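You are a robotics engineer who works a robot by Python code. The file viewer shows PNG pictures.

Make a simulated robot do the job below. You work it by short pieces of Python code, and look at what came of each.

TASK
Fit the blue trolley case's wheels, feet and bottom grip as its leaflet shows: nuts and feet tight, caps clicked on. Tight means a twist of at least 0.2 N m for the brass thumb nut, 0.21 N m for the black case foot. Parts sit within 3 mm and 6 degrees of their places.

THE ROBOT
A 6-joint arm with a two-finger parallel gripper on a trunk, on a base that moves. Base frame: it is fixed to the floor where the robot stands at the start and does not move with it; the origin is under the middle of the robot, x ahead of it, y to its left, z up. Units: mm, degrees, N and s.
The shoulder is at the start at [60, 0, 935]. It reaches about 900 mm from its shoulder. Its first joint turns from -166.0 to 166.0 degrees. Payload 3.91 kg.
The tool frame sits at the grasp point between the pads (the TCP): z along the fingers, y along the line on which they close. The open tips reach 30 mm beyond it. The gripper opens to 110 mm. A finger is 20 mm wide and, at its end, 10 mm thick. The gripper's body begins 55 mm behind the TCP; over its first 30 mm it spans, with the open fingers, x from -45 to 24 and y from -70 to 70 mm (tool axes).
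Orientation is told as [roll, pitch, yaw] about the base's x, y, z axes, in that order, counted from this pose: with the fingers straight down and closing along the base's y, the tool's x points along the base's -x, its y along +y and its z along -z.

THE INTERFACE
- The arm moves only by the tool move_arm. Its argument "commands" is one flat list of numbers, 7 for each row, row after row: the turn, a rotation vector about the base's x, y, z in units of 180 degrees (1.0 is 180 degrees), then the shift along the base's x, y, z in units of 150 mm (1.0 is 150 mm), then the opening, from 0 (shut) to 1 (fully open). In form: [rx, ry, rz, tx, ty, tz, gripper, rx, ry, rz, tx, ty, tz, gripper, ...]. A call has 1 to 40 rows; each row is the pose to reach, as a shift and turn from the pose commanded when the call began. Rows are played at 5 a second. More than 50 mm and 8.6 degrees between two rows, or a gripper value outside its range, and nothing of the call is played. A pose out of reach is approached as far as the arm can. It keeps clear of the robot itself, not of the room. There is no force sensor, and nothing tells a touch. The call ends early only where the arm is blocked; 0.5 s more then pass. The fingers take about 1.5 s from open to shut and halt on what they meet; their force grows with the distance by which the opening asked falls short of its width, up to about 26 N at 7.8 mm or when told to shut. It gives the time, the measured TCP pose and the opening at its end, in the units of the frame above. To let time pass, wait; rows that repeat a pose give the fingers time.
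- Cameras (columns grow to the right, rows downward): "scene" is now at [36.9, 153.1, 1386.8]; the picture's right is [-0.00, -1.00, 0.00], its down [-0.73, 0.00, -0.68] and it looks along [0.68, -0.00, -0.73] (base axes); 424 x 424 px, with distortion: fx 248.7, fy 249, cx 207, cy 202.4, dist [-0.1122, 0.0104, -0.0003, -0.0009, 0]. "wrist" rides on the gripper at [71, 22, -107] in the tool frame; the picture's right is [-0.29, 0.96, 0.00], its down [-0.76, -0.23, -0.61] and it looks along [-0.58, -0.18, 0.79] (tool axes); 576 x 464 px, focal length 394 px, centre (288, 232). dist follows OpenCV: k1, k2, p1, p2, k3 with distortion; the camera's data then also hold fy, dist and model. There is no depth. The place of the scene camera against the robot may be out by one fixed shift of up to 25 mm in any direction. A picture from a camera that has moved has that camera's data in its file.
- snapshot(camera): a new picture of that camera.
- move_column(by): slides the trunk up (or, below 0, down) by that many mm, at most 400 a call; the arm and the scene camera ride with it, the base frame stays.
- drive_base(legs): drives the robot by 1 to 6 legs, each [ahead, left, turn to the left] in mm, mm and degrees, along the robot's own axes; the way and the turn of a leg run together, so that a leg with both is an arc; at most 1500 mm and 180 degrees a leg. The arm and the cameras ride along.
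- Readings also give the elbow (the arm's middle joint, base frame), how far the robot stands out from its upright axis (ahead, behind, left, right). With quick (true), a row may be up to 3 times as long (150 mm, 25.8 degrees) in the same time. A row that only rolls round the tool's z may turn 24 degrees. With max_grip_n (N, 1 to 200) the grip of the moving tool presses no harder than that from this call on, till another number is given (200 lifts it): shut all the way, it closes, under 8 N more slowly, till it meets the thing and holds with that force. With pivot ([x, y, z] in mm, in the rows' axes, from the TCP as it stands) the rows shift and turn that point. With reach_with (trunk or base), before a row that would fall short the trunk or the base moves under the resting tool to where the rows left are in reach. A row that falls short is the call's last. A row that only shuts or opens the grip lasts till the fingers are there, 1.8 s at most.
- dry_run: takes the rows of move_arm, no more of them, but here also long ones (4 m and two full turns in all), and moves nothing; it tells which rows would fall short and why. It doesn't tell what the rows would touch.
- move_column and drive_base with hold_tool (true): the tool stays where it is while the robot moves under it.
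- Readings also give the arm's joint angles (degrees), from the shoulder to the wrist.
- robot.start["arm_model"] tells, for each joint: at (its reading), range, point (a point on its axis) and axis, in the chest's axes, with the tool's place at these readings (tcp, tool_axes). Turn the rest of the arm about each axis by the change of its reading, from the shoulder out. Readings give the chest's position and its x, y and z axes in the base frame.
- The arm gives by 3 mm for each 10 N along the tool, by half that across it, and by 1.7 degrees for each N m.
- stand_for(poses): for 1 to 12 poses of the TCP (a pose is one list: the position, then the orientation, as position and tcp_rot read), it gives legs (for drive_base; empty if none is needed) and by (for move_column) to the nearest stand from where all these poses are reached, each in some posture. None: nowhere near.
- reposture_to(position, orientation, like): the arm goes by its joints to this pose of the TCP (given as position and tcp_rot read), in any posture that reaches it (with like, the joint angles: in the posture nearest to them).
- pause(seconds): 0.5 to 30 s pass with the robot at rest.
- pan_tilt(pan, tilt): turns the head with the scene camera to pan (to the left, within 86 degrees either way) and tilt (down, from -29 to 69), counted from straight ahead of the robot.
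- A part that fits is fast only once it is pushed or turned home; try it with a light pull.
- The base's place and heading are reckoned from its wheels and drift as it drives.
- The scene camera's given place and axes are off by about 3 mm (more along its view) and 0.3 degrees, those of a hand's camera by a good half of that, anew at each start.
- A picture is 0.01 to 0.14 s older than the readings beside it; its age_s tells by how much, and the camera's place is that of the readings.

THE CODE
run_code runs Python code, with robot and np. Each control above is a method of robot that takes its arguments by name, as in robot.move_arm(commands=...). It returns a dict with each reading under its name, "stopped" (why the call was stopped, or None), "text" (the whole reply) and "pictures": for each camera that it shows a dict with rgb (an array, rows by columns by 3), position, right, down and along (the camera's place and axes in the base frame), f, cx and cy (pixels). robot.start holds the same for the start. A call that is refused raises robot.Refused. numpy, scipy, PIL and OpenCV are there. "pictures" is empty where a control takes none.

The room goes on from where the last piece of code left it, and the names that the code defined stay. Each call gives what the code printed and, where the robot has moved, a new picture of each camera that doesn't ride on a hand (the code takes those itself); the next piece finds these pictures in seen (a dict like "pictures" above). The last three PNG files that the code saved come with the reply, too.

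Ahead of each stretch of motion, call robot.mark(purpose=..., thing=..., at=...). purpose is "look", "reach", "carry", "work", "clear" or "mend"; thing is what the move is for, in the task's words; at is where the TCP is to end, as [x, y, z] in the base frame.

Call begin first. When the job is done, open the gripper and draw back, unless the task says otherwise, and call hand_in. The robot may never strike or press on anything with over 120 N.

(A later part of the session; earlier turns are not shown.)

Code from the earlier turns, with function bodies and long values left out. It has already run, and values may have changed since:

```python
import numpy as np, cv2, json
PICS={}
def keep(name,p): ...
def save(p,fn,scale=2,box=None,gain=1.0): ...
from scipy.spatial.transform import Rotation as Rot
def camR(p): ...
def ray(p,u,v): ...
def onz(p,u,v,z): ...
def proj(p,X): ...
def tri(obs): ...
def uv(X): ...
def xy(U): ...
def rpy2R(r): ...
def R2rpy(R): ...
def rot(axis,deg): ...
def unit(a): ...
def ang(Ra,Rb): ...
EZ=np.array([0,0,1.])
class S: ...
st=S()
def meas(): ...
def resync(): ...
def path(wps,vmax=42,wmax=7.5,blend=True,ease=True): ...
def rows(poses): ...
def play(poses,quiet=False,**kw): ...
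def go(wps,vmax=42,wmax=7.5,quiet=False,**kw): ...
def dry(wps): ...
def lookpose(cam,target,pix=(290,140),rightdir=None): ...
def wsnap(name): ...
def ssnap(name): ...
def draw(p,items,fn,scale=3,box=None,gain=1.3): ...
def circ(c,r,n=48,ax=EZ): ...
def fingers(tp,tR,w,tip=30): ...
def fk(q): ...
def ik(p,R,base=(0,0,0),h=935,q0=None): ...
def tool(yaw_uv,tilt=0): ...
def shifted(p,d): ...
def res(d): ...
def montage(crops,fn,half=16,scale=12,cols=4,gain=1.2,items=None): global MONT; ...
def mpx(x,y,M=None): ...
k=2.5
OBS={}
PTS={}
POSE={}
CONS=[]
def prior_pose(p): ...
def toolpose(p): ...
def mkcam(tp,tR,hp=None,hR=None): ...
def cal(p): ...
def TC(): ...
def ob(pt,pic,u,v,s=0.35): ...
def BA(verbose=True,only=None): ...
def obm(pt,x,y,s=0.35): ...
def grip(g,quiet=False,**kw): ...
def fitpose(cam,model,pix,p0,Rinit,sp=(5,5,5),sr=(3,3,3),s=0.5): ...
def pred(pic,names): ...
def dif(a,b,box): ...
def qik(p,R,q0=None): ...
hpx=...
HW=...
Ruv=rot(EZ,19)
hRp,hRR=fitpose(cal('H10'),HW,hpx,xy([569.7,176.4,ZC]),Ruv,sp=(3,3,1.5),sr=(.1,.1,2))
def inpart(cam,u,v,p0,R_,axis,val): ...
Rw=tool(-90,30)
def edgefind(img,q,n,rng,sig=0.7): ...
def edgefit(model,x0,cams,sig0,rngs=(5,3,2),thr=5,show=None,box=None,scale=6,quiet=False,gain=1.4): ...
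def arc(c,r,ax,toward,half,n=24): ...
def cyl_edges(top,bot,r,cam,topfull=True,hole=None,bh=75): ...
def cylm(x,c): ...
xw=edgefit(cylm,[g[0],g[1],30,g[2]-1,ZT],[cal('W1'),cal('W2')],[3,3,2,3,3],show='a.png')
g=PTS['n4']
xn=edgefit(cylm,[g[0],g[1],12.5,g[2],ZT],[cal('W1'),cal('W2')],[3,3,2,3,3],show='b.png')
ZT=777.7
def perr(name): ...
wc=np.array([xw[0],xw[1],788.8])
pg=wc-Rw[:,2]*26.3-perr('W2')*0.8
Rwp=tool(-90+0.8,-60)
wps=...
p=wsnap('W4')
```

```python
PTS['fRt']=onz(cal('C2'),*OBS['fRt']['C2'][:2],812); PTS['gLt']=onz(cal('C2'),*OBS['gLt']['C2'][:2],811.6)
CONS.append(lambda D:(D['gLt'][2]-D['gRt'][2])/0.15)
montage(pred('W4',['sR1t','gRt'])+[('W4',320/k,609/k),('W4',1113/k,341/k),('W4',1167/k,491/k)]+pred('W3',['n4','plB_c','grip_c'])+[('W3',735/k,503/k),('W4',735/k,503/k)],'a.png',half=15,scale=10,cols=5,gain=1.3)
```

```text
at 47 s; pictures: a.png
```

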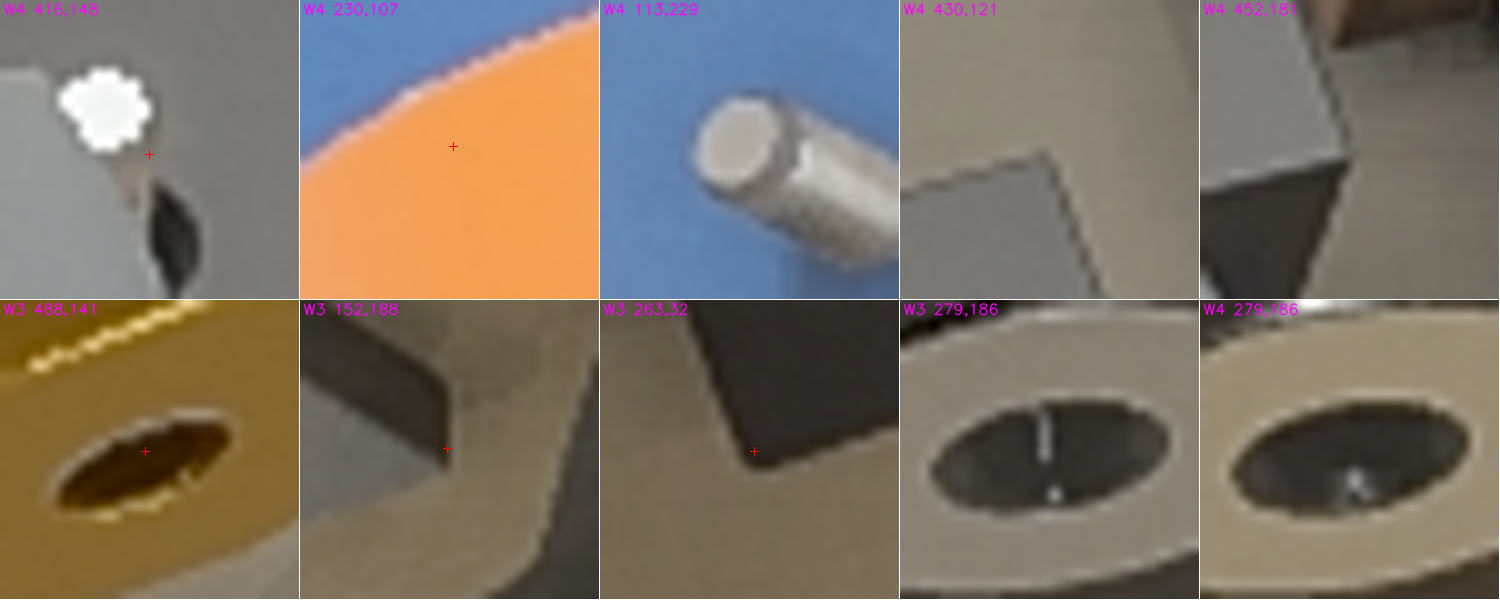

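```python
for a in [('sR1t',104,110),('fRt',738,145),('n4',143,465),('plB_c',448,472),('grip_c',753,473)]: obm(*a)
hc1=mpx(1048,150)[1:]; hc2=mpx(1350,158)[1:]
ob('hR_c1','W4',*hc1); ob('hR_c2','W4',*hc2); ob('hR_c1','H10',*hpx[8]); ob('hR_c2','H10',*hpx[7])
montage([('W4',577/k,40/k,[([PTS['gLt']],(255,0,0))]),('W4',345/k,8/k)],'a.png',half=15,scale=12,cols=2)
ob('gLt','W4',576.5/k,37/k,0.6)
BA(only=['s','g','f','hR','or'])
for n in POSE: print(n,uv(POSE[n][0]-prior_pose(PICS[n])[0]),uv(POSE[n][0]-PICS[n]['cp']),np.degrees(Rot.from_matrix(POSE[n][1]@prior_pose(PICS[n])[1].T).as_rotvec()))
```

```text
HE [ 2.26 -0.61 -0.15  0.04 -0.16  0.05] sd [0.33 0.3  0.45 0.09 0.1  0.08] rms px 0.15 tool px 1.56 pose rms [0.49 0.52 0.26 0.01 0.01 0.01]
  sR2t [507.18 175.83 842.48] [0.33 0.3  0.61]
  sR1t [631.04 177.44 842.5 ] [0.4  0.32 0.58]
  gRt [530.37 258.92 812.81] [0.37 0.41 0.79]
  gLt [529.29 362.88 812.81] [0.51 0.65 0.79]
  fRt [443.26 185.02 814.08] [0.41 0.4  0.73]
  sR2b [507.12 176.09 798.51] [0.95 0.52 2.99]
  or1 [ 571.31 -338.3   800.51] [0.49 1.44 1.21]
  grip_c [ 581.86 -285.73  783.35] [0.48 1.33 1.63]
  hR_c1 [646.4  196.16 828.73] [0.47 0.44 0.73]
  hR_c2 [647.   158.98 828.56] [0.48 0.39 0.73]
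C2 [ 0.64 -0.25  0.2 ] [ 0.15 -0.63 -0.3 ] [ 0.   -0.02  0.01]
C3 [0.05 0.05 0.43] [1.   0.45 1.45] [-0.   -0.02  0.01]
H1 [-0.69  0.21  0.28] [ 0.24 -0.76 -1.78] [-0.    0.02 -0.03]
H2 [0.19 0.88 0.02] [ 0.12  1.19 -1.85] [ 0.01  0.   -0.01]
H5 [-0.01 -0.64  0.11] [-0.38  1.27  0.01] [-0.01 -0.   -0.01]
H6 [-0.48  0.11 -0.26] [0.25 1.11 0.69] [0.01 0.02 0.  ]
H7 [-0.51 -0.24 -0.23] [ 0.84 -0.34  0.37] [-0.01  0.    0.01]
H8 [ 0.6  -0.2   0.09] [0.62 0.7  0.06] [ 0.   -0.   -0.01]
H10 [-0.11  1.41  0.07] [ 0.21 -0.78  0.26] [ 0.02 -0.01  0.01]
W1 [ 0.08 -0.22 -0.08] [ 0.6  -0.68 -0.05] [-0.   -0.01  0.01]
W2 [-0.23  0.19  0.17] [ 0.9   1.16 -0.13] [-0.01  0.01  0.01]
W3 [ 0.15  0.03 -0.26] [-0.02  0.76  1.1 ] [ 0.01 -0.01 -0.01]
W4 [ 0.65 -0.89 -0.6 ] [-0.16 -2.33  1.07] [-0.03 -0.01 -0.  ]
at 47 s; pictures: a.png
```

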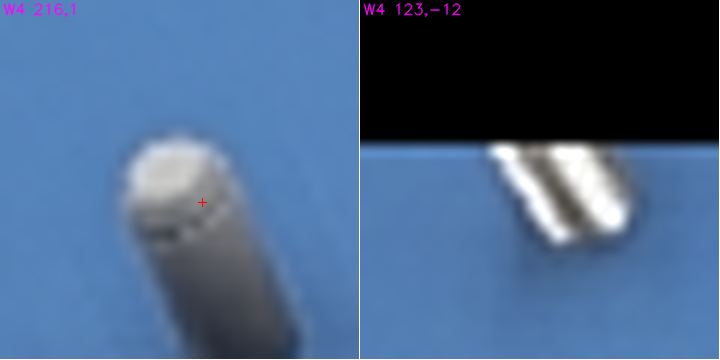

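```python
ob('gLt','W4',216+173/12,1+175/12)
BA(only=['sR','hR','plA_h','hB_bl'])
g=PTS['or1']; xw=edgefit(cylm,xw,[cal('W1'),cal('W2')],[3,3,2,3,3]); print(uv(xw[:2]))
WR=xw[2]; WH=(xw[3]-xw[4])/2
wc=np.array([xw[0],xw[1],(xw[3]+xw[4])/2]); tp,tR=POSE['W3']; wt=tR.T@(wc-tp); wa=tR.T@EZ; print('from table',wt,wa)
def tcam(name): c=TC(); c['rgb']=PICS[name]['rgb']; return c
def wheelm(x,c):
    a=rot([0,1,0],x[3])@rot([1,0,0],x[4])@wa
    return cyl_edges(x[:3]+a*WH,x[:3]-a*WH,WR,c,bh=70)
xt=edgefit(wheelm,np.r_[wt,0,0],[tcam('W4')],[1,1,1,1,1],show='a.png')
ZC=PTS['sR1t'][2]-43.4
hRp,hRR=fitpose(cal('H10'),HW,hpx,np.r_[hRp[:2],ZC],Ruv,sp=(3,3,0.5),sr=(.1,.1,2)); print(uv(hRp),ZC)
fitpose(cal('W4'),[[77,18.8,29],[77,-18.8,29]],[hc1,hc2],hRp,hRR,sp=(3,3,0.3),sr=(.05,.05,.1))
tp,tR=POSE['W4']; a=rot([0,1,0],xt[3])@rot([1,0,0],xt[4])@wa
print('wheel in housing frame',hRR.T@(tp+tR@xt[:3]-hRp),hRR.T@tR@a*57.3)
```

```text
HE [ 2.19 -0.63 -0.22  0.03 -0.13  0.04] sd [0.32 0.3  0.44 0.08 0.09 0.08] rms px 0.15 tool px 1.56 pose rms [0.48 0.53 0.25 0.01 0.01 0.01]
  sR2t [507.16 175.82 842.5 ] [0.33 0.3  0.61]
  sR1t [631.01 177.47 842.52] [0.4  0.32 0.58]
  sR2b [507.07 176.08 798.54] [0.95 0.52 2.99]
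  plA_h [678.95  -3.3  783.15] [0.57 0.48 0.65]
  hB_bl [722.67  51.65 779.46] [0.87 0.47 1.23]
  plA_h2 [556.79 -23.83 783.15] [0.54 0.63 0.68]
  hR_c1 [646.39 196.21 828.74] [0.46 0.44 0.73]
  hR_c2 [646.99 159.01 828.54] [0.48 0.39 0.73]
edgefit [ 650.42 -134.25   29.65  799.31  779.18] n 144 med 0.2 inl 0.99
[ 571.28 -338.69]
from table [ 0.83  0.88 26.91] [-0.5   0.   -0.87]
edgefit [ 0.53 -0.03 25.68 -0.5  -0.11] n 72 med 0.21 inl 0.83
fit [482.31 352.57 798.84] [-0.05  0.09  0.85] sd [0.17 0.11 0.29 0.1  0.09 0.1 ] res [-0.5 -1.2  0.2 -0.2 -0.7 -0.1  0.1  0.4  0.6  0.1  0.   0.1  0.2  0.4 -0.4  0.3  0.5  0.5]
[570.81 176.34 798.84] 799.1162866127632
fit [481.25 352.87 798.86] [ 0.   -0.   -0.01] sd [0.18 0.3  0.3  0.05 0.05 0.1 ] res [-0.1  0.2  0.2 -0.2]
wheel in housing frame [ -0.84 -21.23  94.97] [ -0.   -57.3    0.37]
at 47 s; pictures: a.png
```

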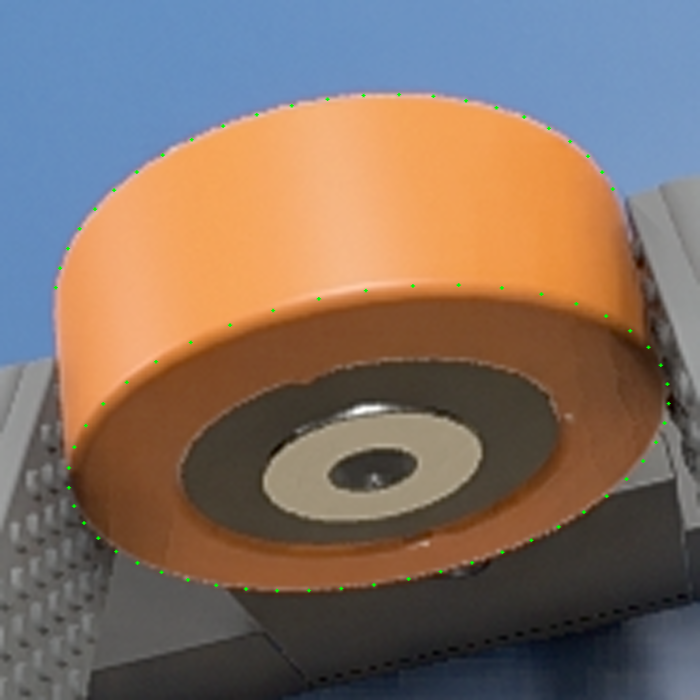

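```python
HW=[[-30.8,-18.8,46],[-30.8,-12.2,46],[-30.8,12.2,46],[-30.8,18.8,46],[30.8,-18.8,46],[30.8,12.2,46],[-76.6,-18.8,29],[76.6,-18.8,29],[76.6,18.8,29]]
hRp=xy([570.3,176.4,799.1])
wt=np.array([0.65,0,26.2])
e=perr('W4')
pt=hRp+[0,0,80]-st.R@wt-e*0.6
go([(pt+[0,0,6],st.R,0),(pt,st.R,0,12)],vmax=20)
p=wsnap('W5'); save(p,'b.png',2.5,gain=1.3)
montage(pred('W5',['sR1t','gLt','fRt','hR_c1','hR_c2']),'a.png',half=15,scale=10,cols=5,gain=1.3)
```

```text
t 48.2 pos [490.7 332.  892.3] err [ 1.45 -0.2   1.37] roterr [ 0.15 -0.11  0.04] w 58.8 j [-2.5, 44.8, 0.0, 99.3, 72.7, 65.3, 39.9] chest 1004.3
at 48 s; pictures: scene, b.png, a.png
```

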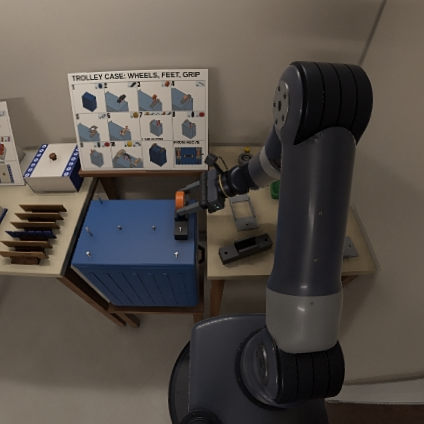

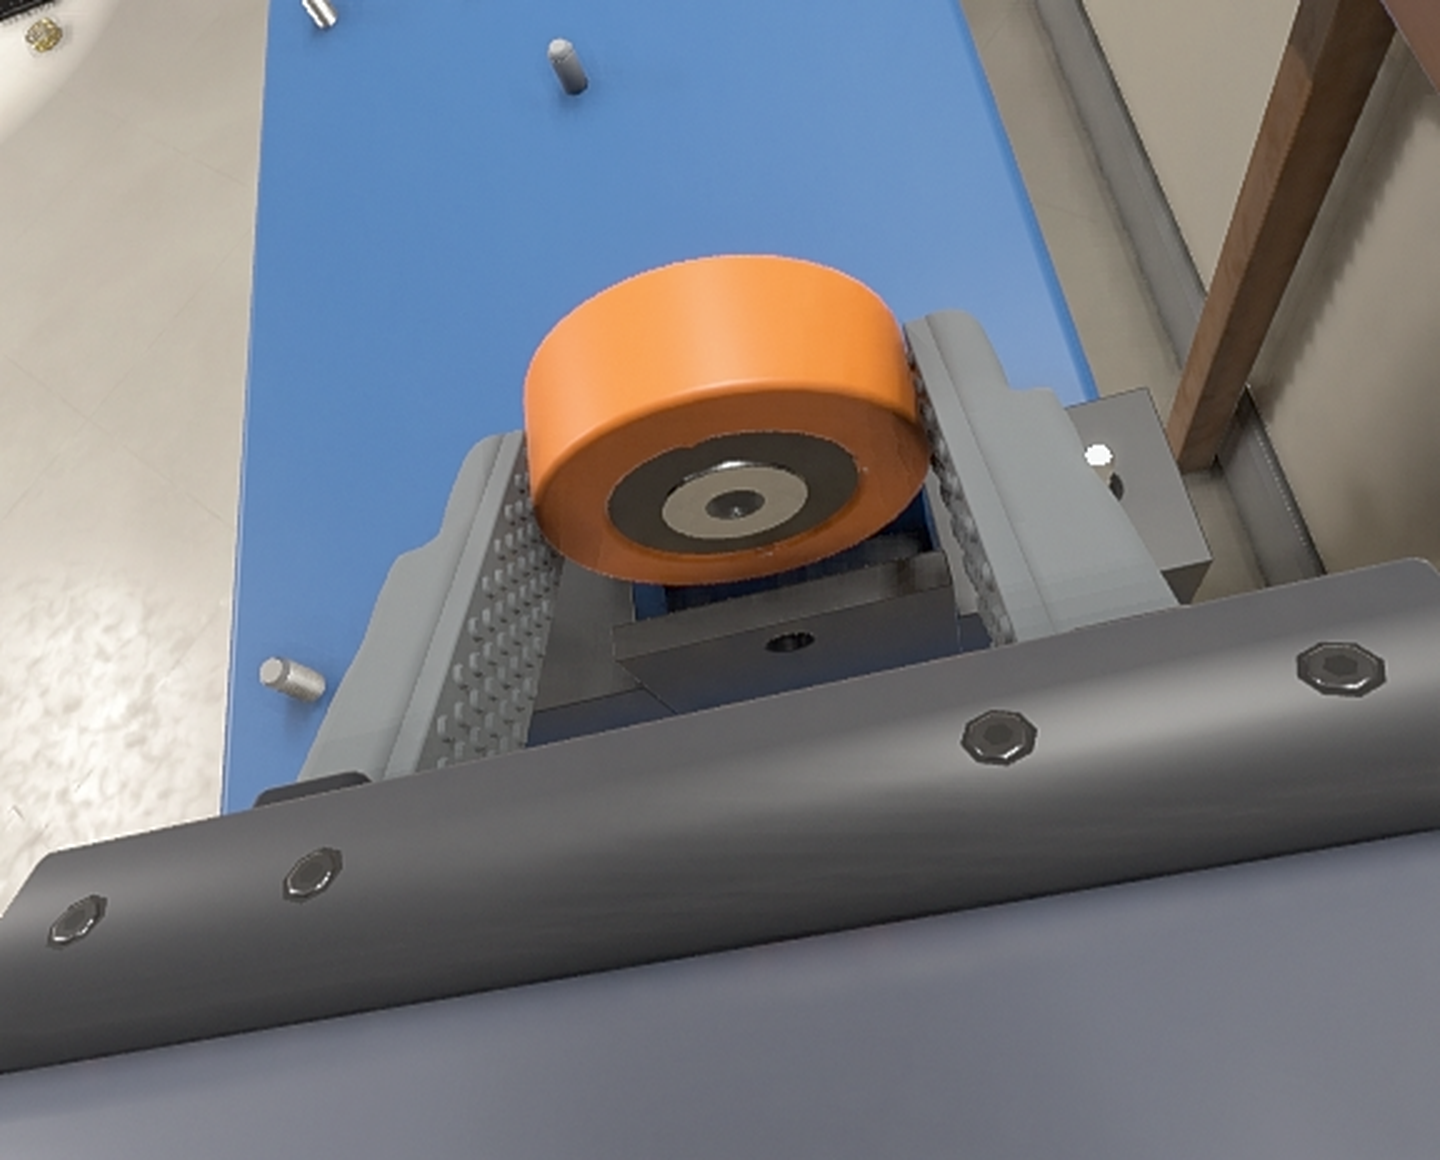

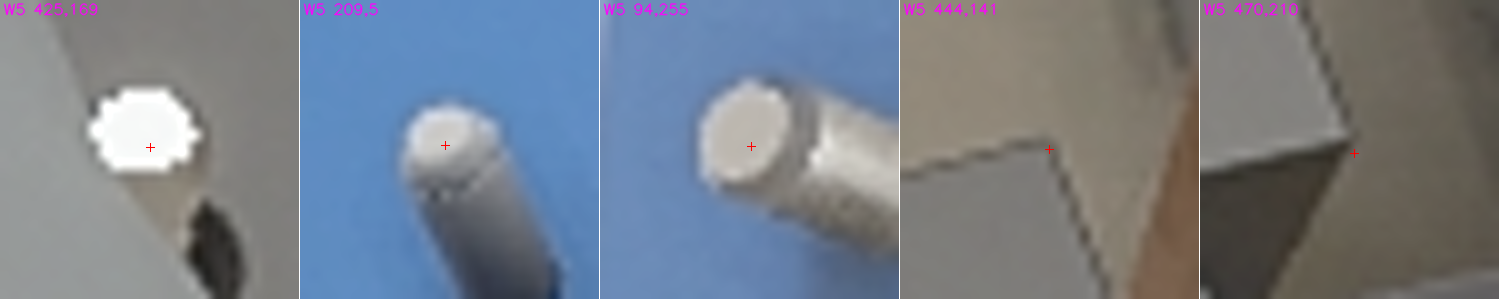

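```python
for a in [('sR1t',144,130),('gLt',449,138),('fRt',746,132),('hR_c1',1049,138),('hR_c2',1353,140)]: obm(*a)
BA(only=['sR1'])
tp,tR=POSE['W5']; print('wheel in housing frame',hRR.T@(tp+tR@wt-hRp))
def hmodel(p0,R_):
    L=[]
    for y0,y1 in((-18.8,-12.2),(12.2,18.8)):
        L.append([[-30.8,y0,46],[30.8,y0,46],[30.8,y1,46],[-30.8,y1,46],[-30.8,y0,46]])
    L.append([[-30.8,-18.8,46],[-30.8,-18.8,29],[-76.6,-18.8,29],[-76.6,18.8,29],[-30.8,18.8,29]])
    L.append([[30.8,-18.8,46],[30.8,-18.8,29],[76.6,-18.8,29],[76.6,18.8,29],[30.8,18.8,29]])
    return [(p0+np.array(l)@R_.T,(0,255,0)) for l in L]
draw(cal('W5'),hmodel(hRp,hRR),'a.png',8,box=(230,195,400,295),gain=2)
def holem(x,c): return [arc(hRp+hRR@[x[0],-18.8,x[1]],x[2],hRR[:,1],hRp+[0,0,100],175,32)]
xh=edgefit(holem,[0,36,4],[cal('W5')],[3,3,1],rngs=(4,2,2),thr=2,show='b.png',gain=2.5)
```

```text
HE [ 2.23 -0.59 -0.34  0.03 -0.14  0.05] sd [0.31 0.29 0.41 0.08 0.09 0.08] rms px 0.15 tool px 1.74 pose rms [0.46 0.51 0.23 0.01 0.01 0.02]
  sR1t [630.93 177.58 842.78] [0.32 0.31 0.51]
wheel in housing frame [ 0.87  0.71 79.62]
edgefit [-0.22 36.86  4.58] n 32 med 0.14 inl 1.0
at 48 s; pictures: a.png, b.png
```

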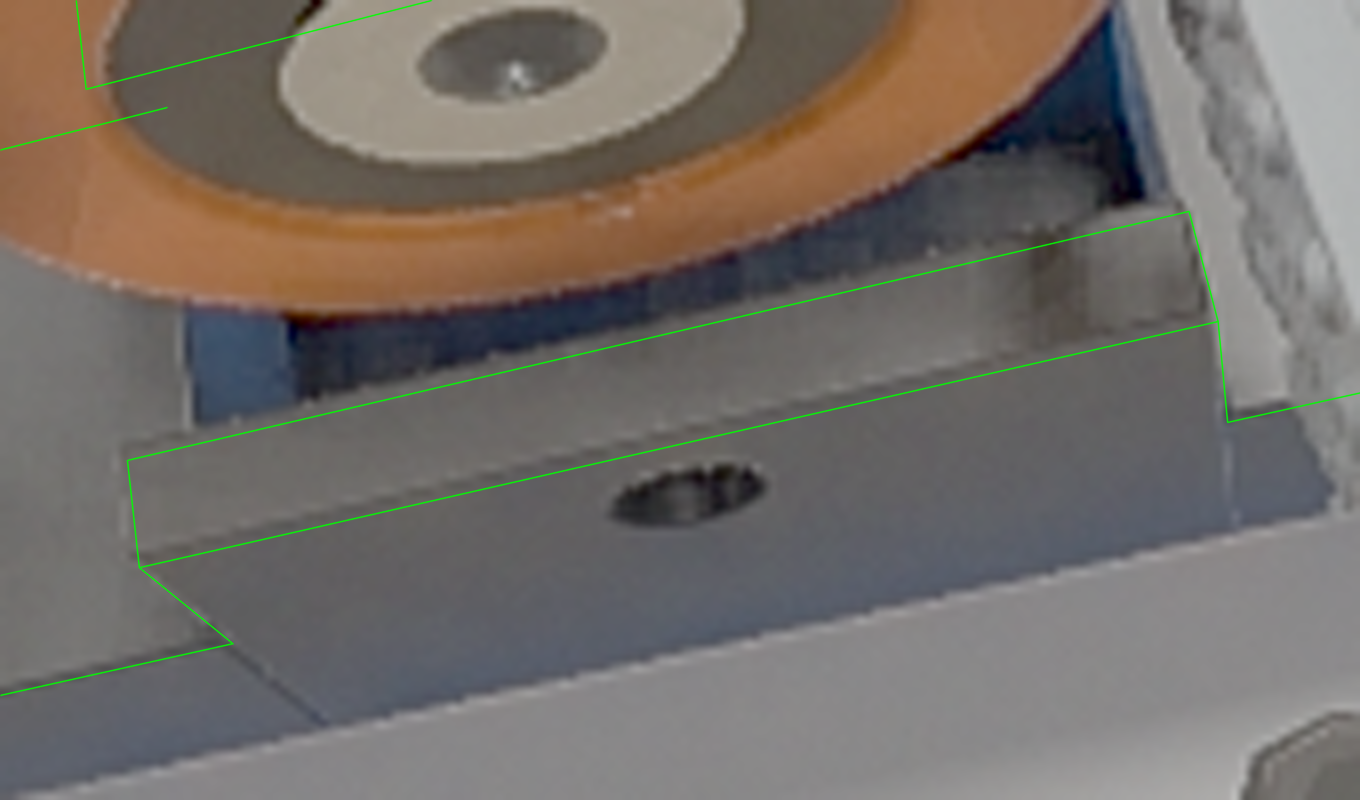

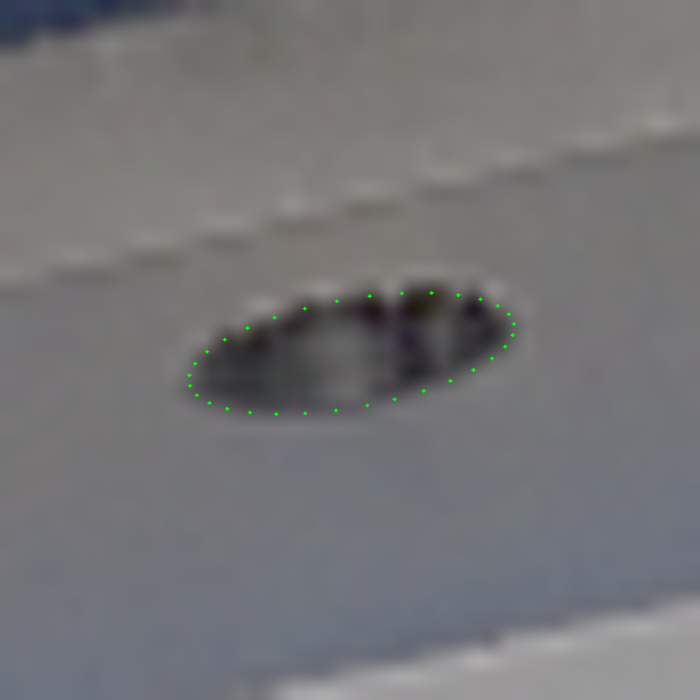

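```python
q0=st.p+xy([-1.0,-0.3,0])
go([(q0-[0,0,3],st.R,0,8),(q0-[0,0,26],st.R,0,10)])
p=wsnap('W6'); save(p,'b.png',2.5,gain=1.3)
print(dif('W5','W6',(255,175,335,220)))
```

```text
t 49.5 pos [488.7 332.2 864.9] err [ 0.3   0.61 -0.03] roterr [ 0.15 -0.11  0.14] w 58.8 j [-2.6, 48.6, 0.0, 99.2, 74.3, 64.2, 36.0] chest 1004.9
(array([-0.03, -0.55], dtype=float32), 0.529)
at 50 s; pictures: scene, b.png
```

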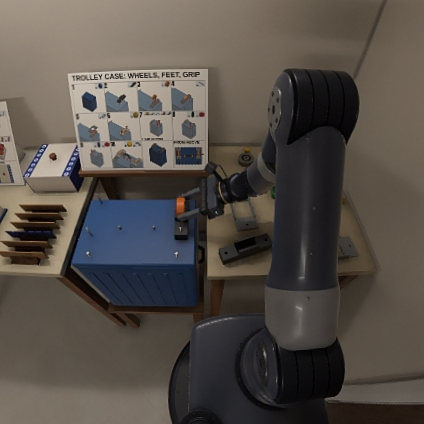

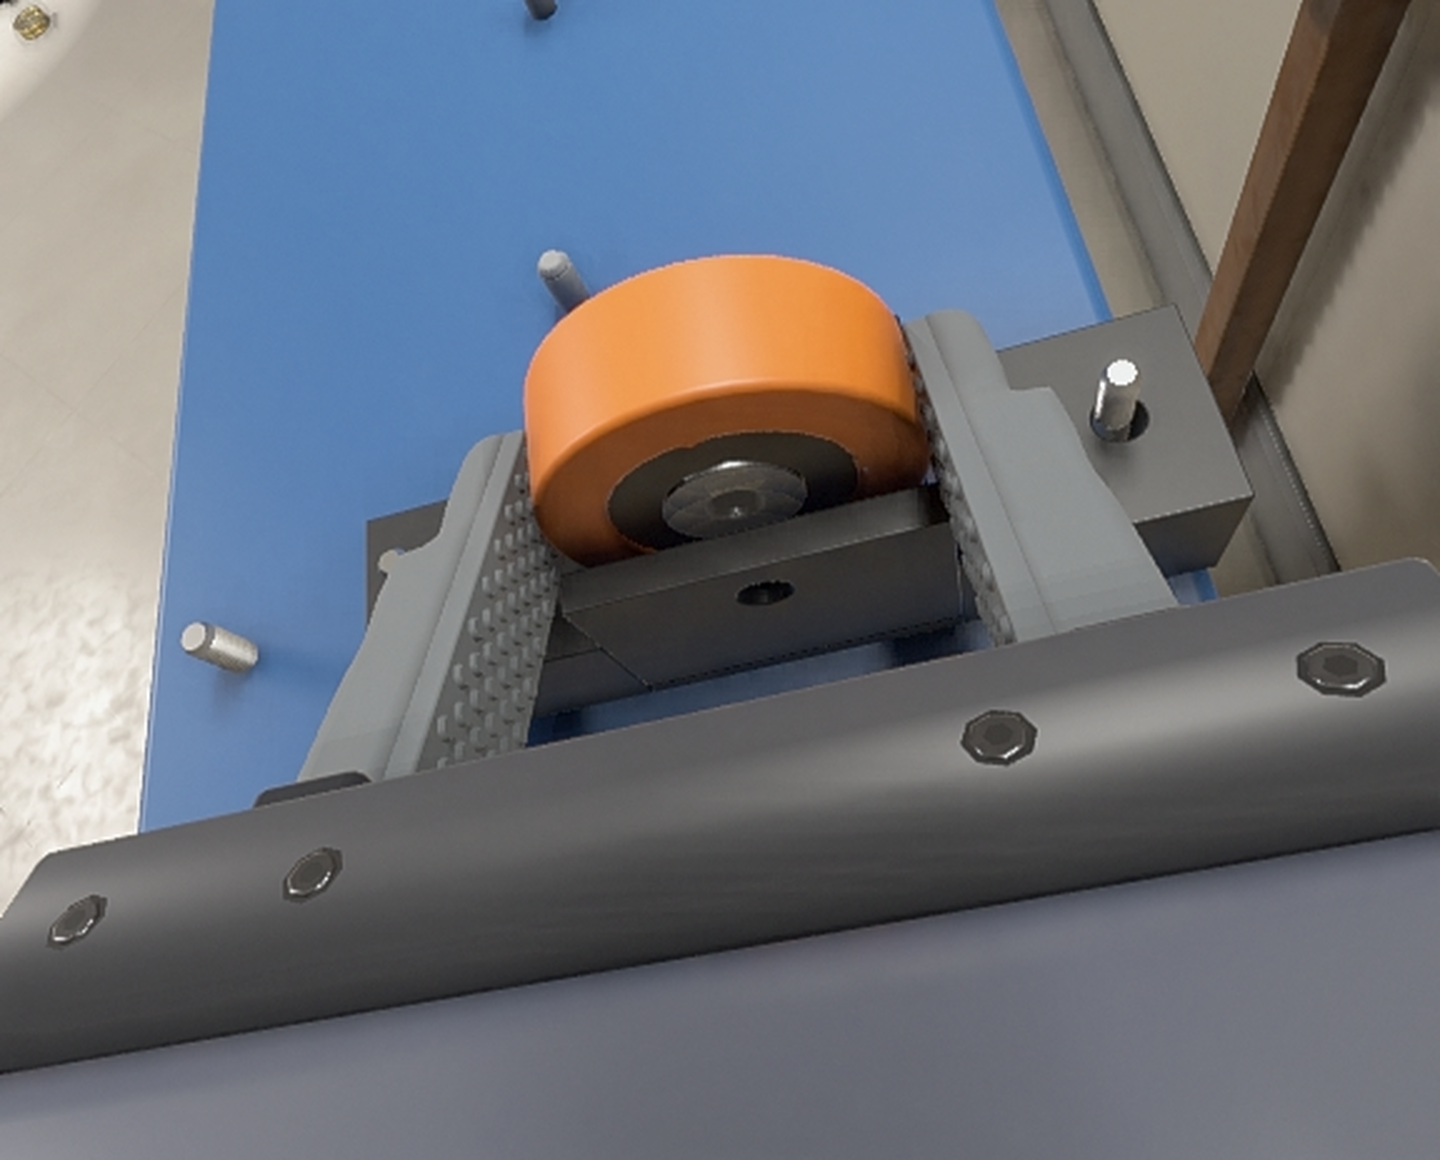

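```python
robot.mark(purpose='clear',thing='orange wheel',at=[float(x) for x in st.p-st.R[:,2]*45+[0,0,15]])
grip(0.59)
p=wsnap('W7'); save(p,'a.png',2.5,gain=1.3)
go([(st.p-st.R[:,2]*45+[0,0,15],st.R,0.59)],vmax=25)
p=wsnap('W8'); save(p,'b.png',2.5,gain=1.3)
```

```text
t 50.1 pos [488.2 332.4 865.3] err [-0.2   0.81  0.37] roterr [ 0.13 -0.06  0.13] w 65.0 j [-2.6, 48.5, 0.0, 99.3, 74.3, 64.2, 36.1] chest 1004.9
t 51.2 pos [503.5 294.5 902. ] err [ 1.9  -0.42 -0.43] roterr [ 0.13 -0.06  0.13] w 65.0 j [3.1, 43.3, 0.0, 99.3, 68.0, 68.9, 40.3] chest 1004.9
at 51 s; pictures: scene, a.png, b.png
```

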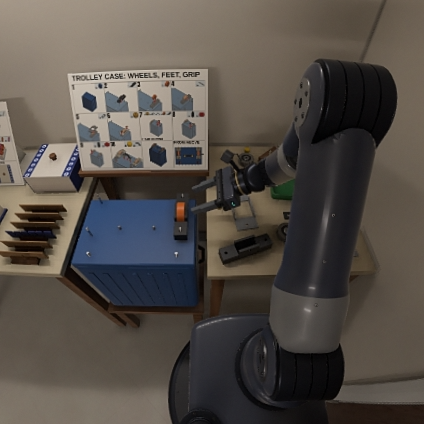

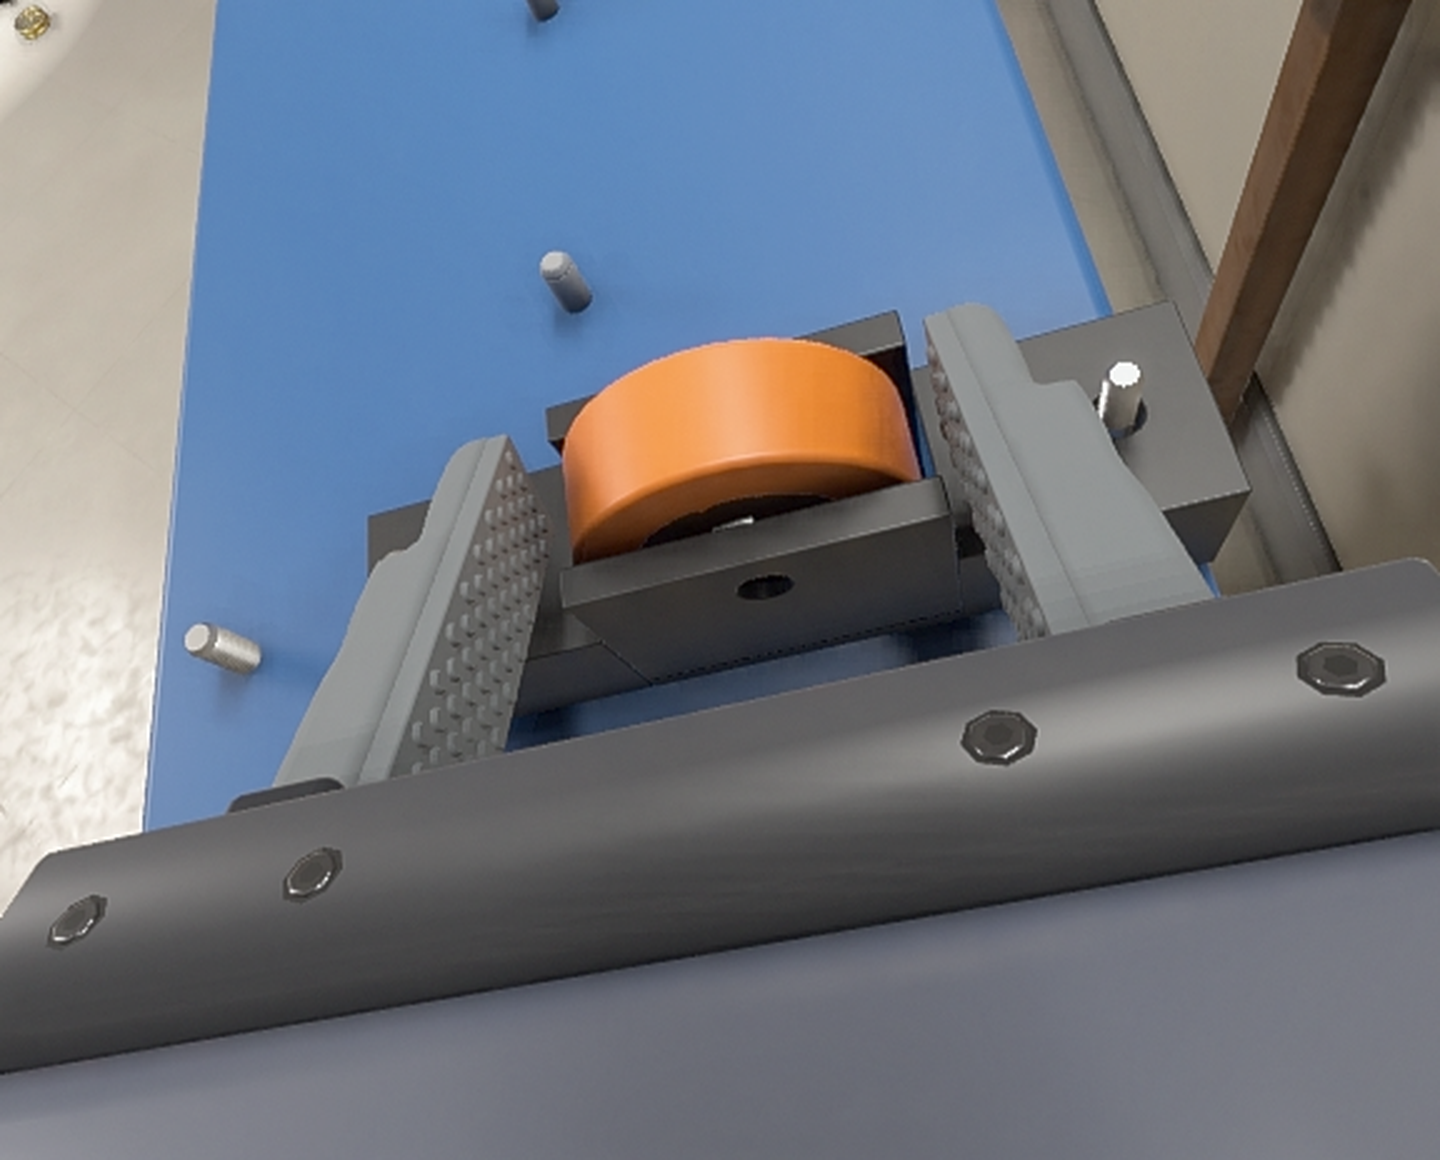

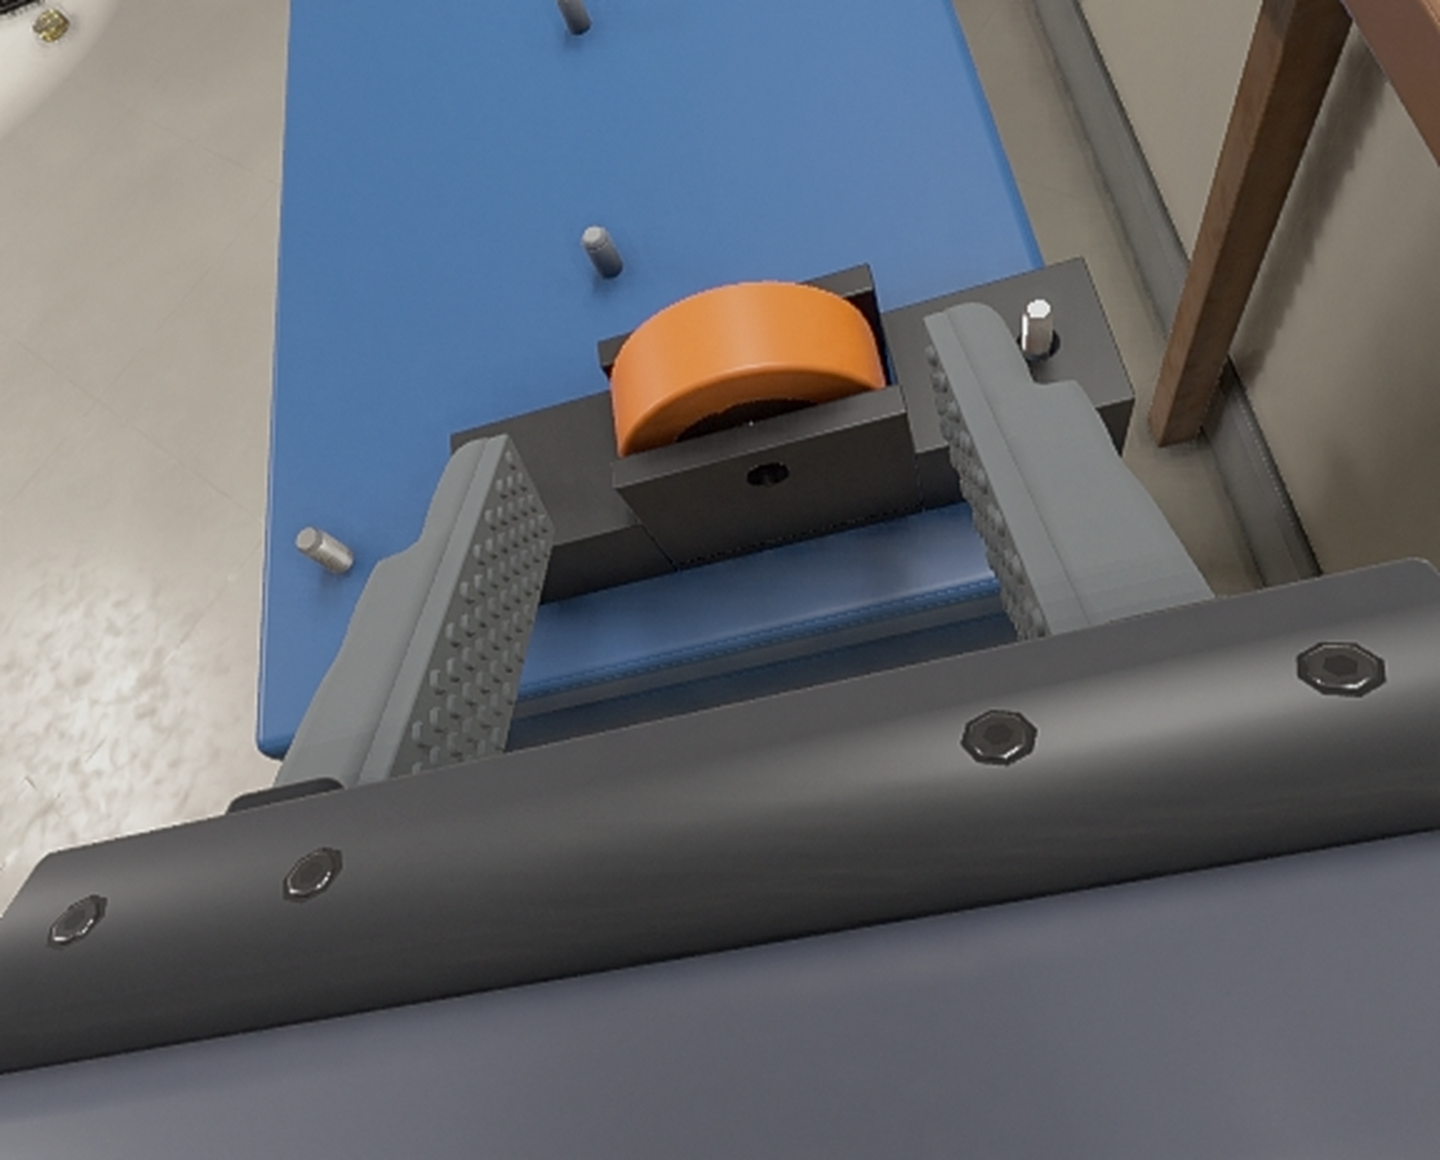

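```python
def track(pic,names,half=8,rng=8,minc=0.8,show=None,s=0.45):
    c=cal(pic); got=[]
    for n in names:
        X=PTS[n]; q=proj(c,X)[0]
        if not(6<q[0]<570 and 6<q[1]<458): continue
        d=unit(c['position']-X)
        cand=[(unit(cal(m)['position']-X)@d,m) for m in OBS[n] if m!=pic]
        best=None
        for cs_,m in sorted(cand,reverse=True)[:3]:
            cs=cal(m); up=4
            g=np.arange(-half,half+.01,1/up); gu,gv=np.meshgrid(q[0]+g,q[1]+g)
            Rc=camR(c); D=np.stack([(gu-288)/394.5,(gv-232)/394.5,np.ones_like(gu)],-1)@Rc.T
            Pw=c['position']+D*((X[2]-c['position'][2])/D[...,2:]); qs=proj(cs,Pw.reshape(-1,3))+(np.array(OBS[n][m][:2])-proj(cs,X)[0])-0.5
            T=cv2.remap(cs['rgb'],qs[:,0].reshape(gu.shape).astype(np.float32),qs[:,1].reshape(gu.shape).astype(np.float32),cv2.INTER_CUBIC,borderMode=cv2.BORDER_REPLICATE)
            g2=np.arange(-half-rng,half+rng+.01,1/up); au,av=np.meshgrid(q[0]+g2-.5,q[1]+g2-.5)
            A=cv2.remap(c['rgb'],au.astype(np.float32),av.astype(np.float32),cv2.INTER_CUBIC,borderMode=cv2.BORDER_REPLICATE)
            M=cv2.matchTemplate(A,T,cv2.TM_CCOEFF_NORMED); _,mx,_,loc=cv2.minMaxLoc(M)
            if best is None or mx>best[0]: best=(mx,np.array(loc)/up-rng,m)
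        if best and best[0]>minc and np.abs(best[1]).max()<rng:
            ob(n,pic,*(q+best[1]),s); got.append(n)
        if best: print('  trk',pic,n,round(best[0],2),best[1],best[2],'' if n in got else 'REJ')
    return got
def showobs(pic,names,fn,half=15,scale=10):
    cr=[]
    for n in names:
        if pic in OBS[n]:
            u,v=OBS[n][pic][:2]; o,d=ray(cal(pic),u,v); cr.append((pic,u,v,[([o+d*200],(255,0,0))]))
    montage(cr,fn,half=half,scale=scale,cols=min(5,len(cr)))
track('W6',['sR1t','fRt','hR_c1','hR_c2'])
ob('gRt','W7',553.5/k,262/k,0.6)
track('W7',['sR1t','fRt']); track('W8',['sR1t','fRt','gRt'])
showobs('W7',['sR1t','fRt','gRt'],'a.png')
BA(only=['sR','g','f'])
def seg(a,b,n=8): return np.linspace(a,b,n+2)[1:-1]
def hous_edges_side(x,c,p0=None,R_=None):
    R_=rot(EZ,19+x[3]); p0=x[:3]
    E=[([-29,-18.8,46],[29,-18.8,46],16),([20,18.8,46],[30.8,18.8,46],5),([30.8,-18.8,46],[30.8,-12.2,46],4),([-30.8,-18.8,46],[-30.8,-12.2,46],4),([30.8,18.8,46],[30.8,12.2,46],4),([-30.8,18.8,46],[-30.8,12.2,46],4),
       ([76.6,-18.8,29],[76.6,18.8,29],10),([58,18.8,29],[76.6,18.8,29],6),([-76.6,18.8,29],[-64,18.8,29],5),([-30.8,-18.8,46],[-30.8,-18.8,29],4),([-29,-18.8,0],[29,-18.8,0],8)]
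    L=[p0+seg(np.array(a),np.array(b),n)@R_.T for a,b,n in E]
    L.append(arc(p0+R_@[0,-18.8,x[4]],4.5,R_[:,1],p0+[0,0,100],175,24))
    return L
xh=edgefit(hous_edges_side,np.r_[hRp+xy([0,1,0.5]),0.85,35],[cal('W7'),cal('W8')],[2,2,1,1,2],thr=2,show='b.png',gain=2); print(uv(xh[:3]))
hRp=xh[:3].copy(); hRR=rot(EZ,19+xh[3])
def wheelin(x,c):
    P=hRp+hRR@x[:3]; a=hRR[:,1]; top=P+[0,0,100]
    return [arc(P-a*WH,WR,a,top,55,24),arc(P+a*WH,WR,a,top,55,24)]
xi=edgefit(wheelin,[0,0,34],[cal('W7'),cal('W8')],[2,2,3],show='c.png')
```

```text
trk W6 sR1t 0.92 [-3.  -2.5] W5 
  trk W6 fRt 0.96 [-2.  -1.5] W5 
  trk W6 hR_c1 0.42 [-4.75 -0.5 ] H10 REJ
  trk W6 hR_c2 0.96 [-3.   -2.25] W5 
  trk W7 sR1t 0.97 [-3. -3.] W6 
  trk W7 fRt 0.98 [-2. -2.] W6 
  trk W8 sR1t 0.92 [-1.25 -1.  ] W7 
  trk W8 fRt 0.94 [-1.5  -0.25] W4 
  trk W8 gRt 0.99 [-2. -1.] W7 
HE [ 2.3  -0.52 -0.82  0.   -0.11  0.04] sd [0.3  0.29 0.4  0.08 0.08 0.08] rms px 0.15 tool px 2.3 pose rms [0.48 0.47 0.25 0.01 0.01 0.02]
  sR2t [506.93 176.11 843.33] [0.26 0.28 0.48]
  sR1t [630.68 177.78 843.35] [0.26 0.31 0.45]
  gRt [529.98 259.09 813.83] [0.26 0.37 0.53]
  gLt [529.02 362.74 813.78] [0.41 0.56 0.54]
  fRt [443.03 185.31 815.28] [0.37 0.33 0.51]
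  sR2b [506.77 176.42 799.66] [0.91 0.51 2.95]
  grip_c [ 582.06 -285.23  783.88] [0.48 1.31 1.62]
edgefit [480.38 353.88 800.68   0.73  35.45] n 188 med 0.39 inl 0.84
[569.42 178.2  800.68]
edgefit [-0.98 -3.42 37.02] n 96 med 0.37 inl 0.82
at 51 s; pictures: a.png, b.png, c.png
```

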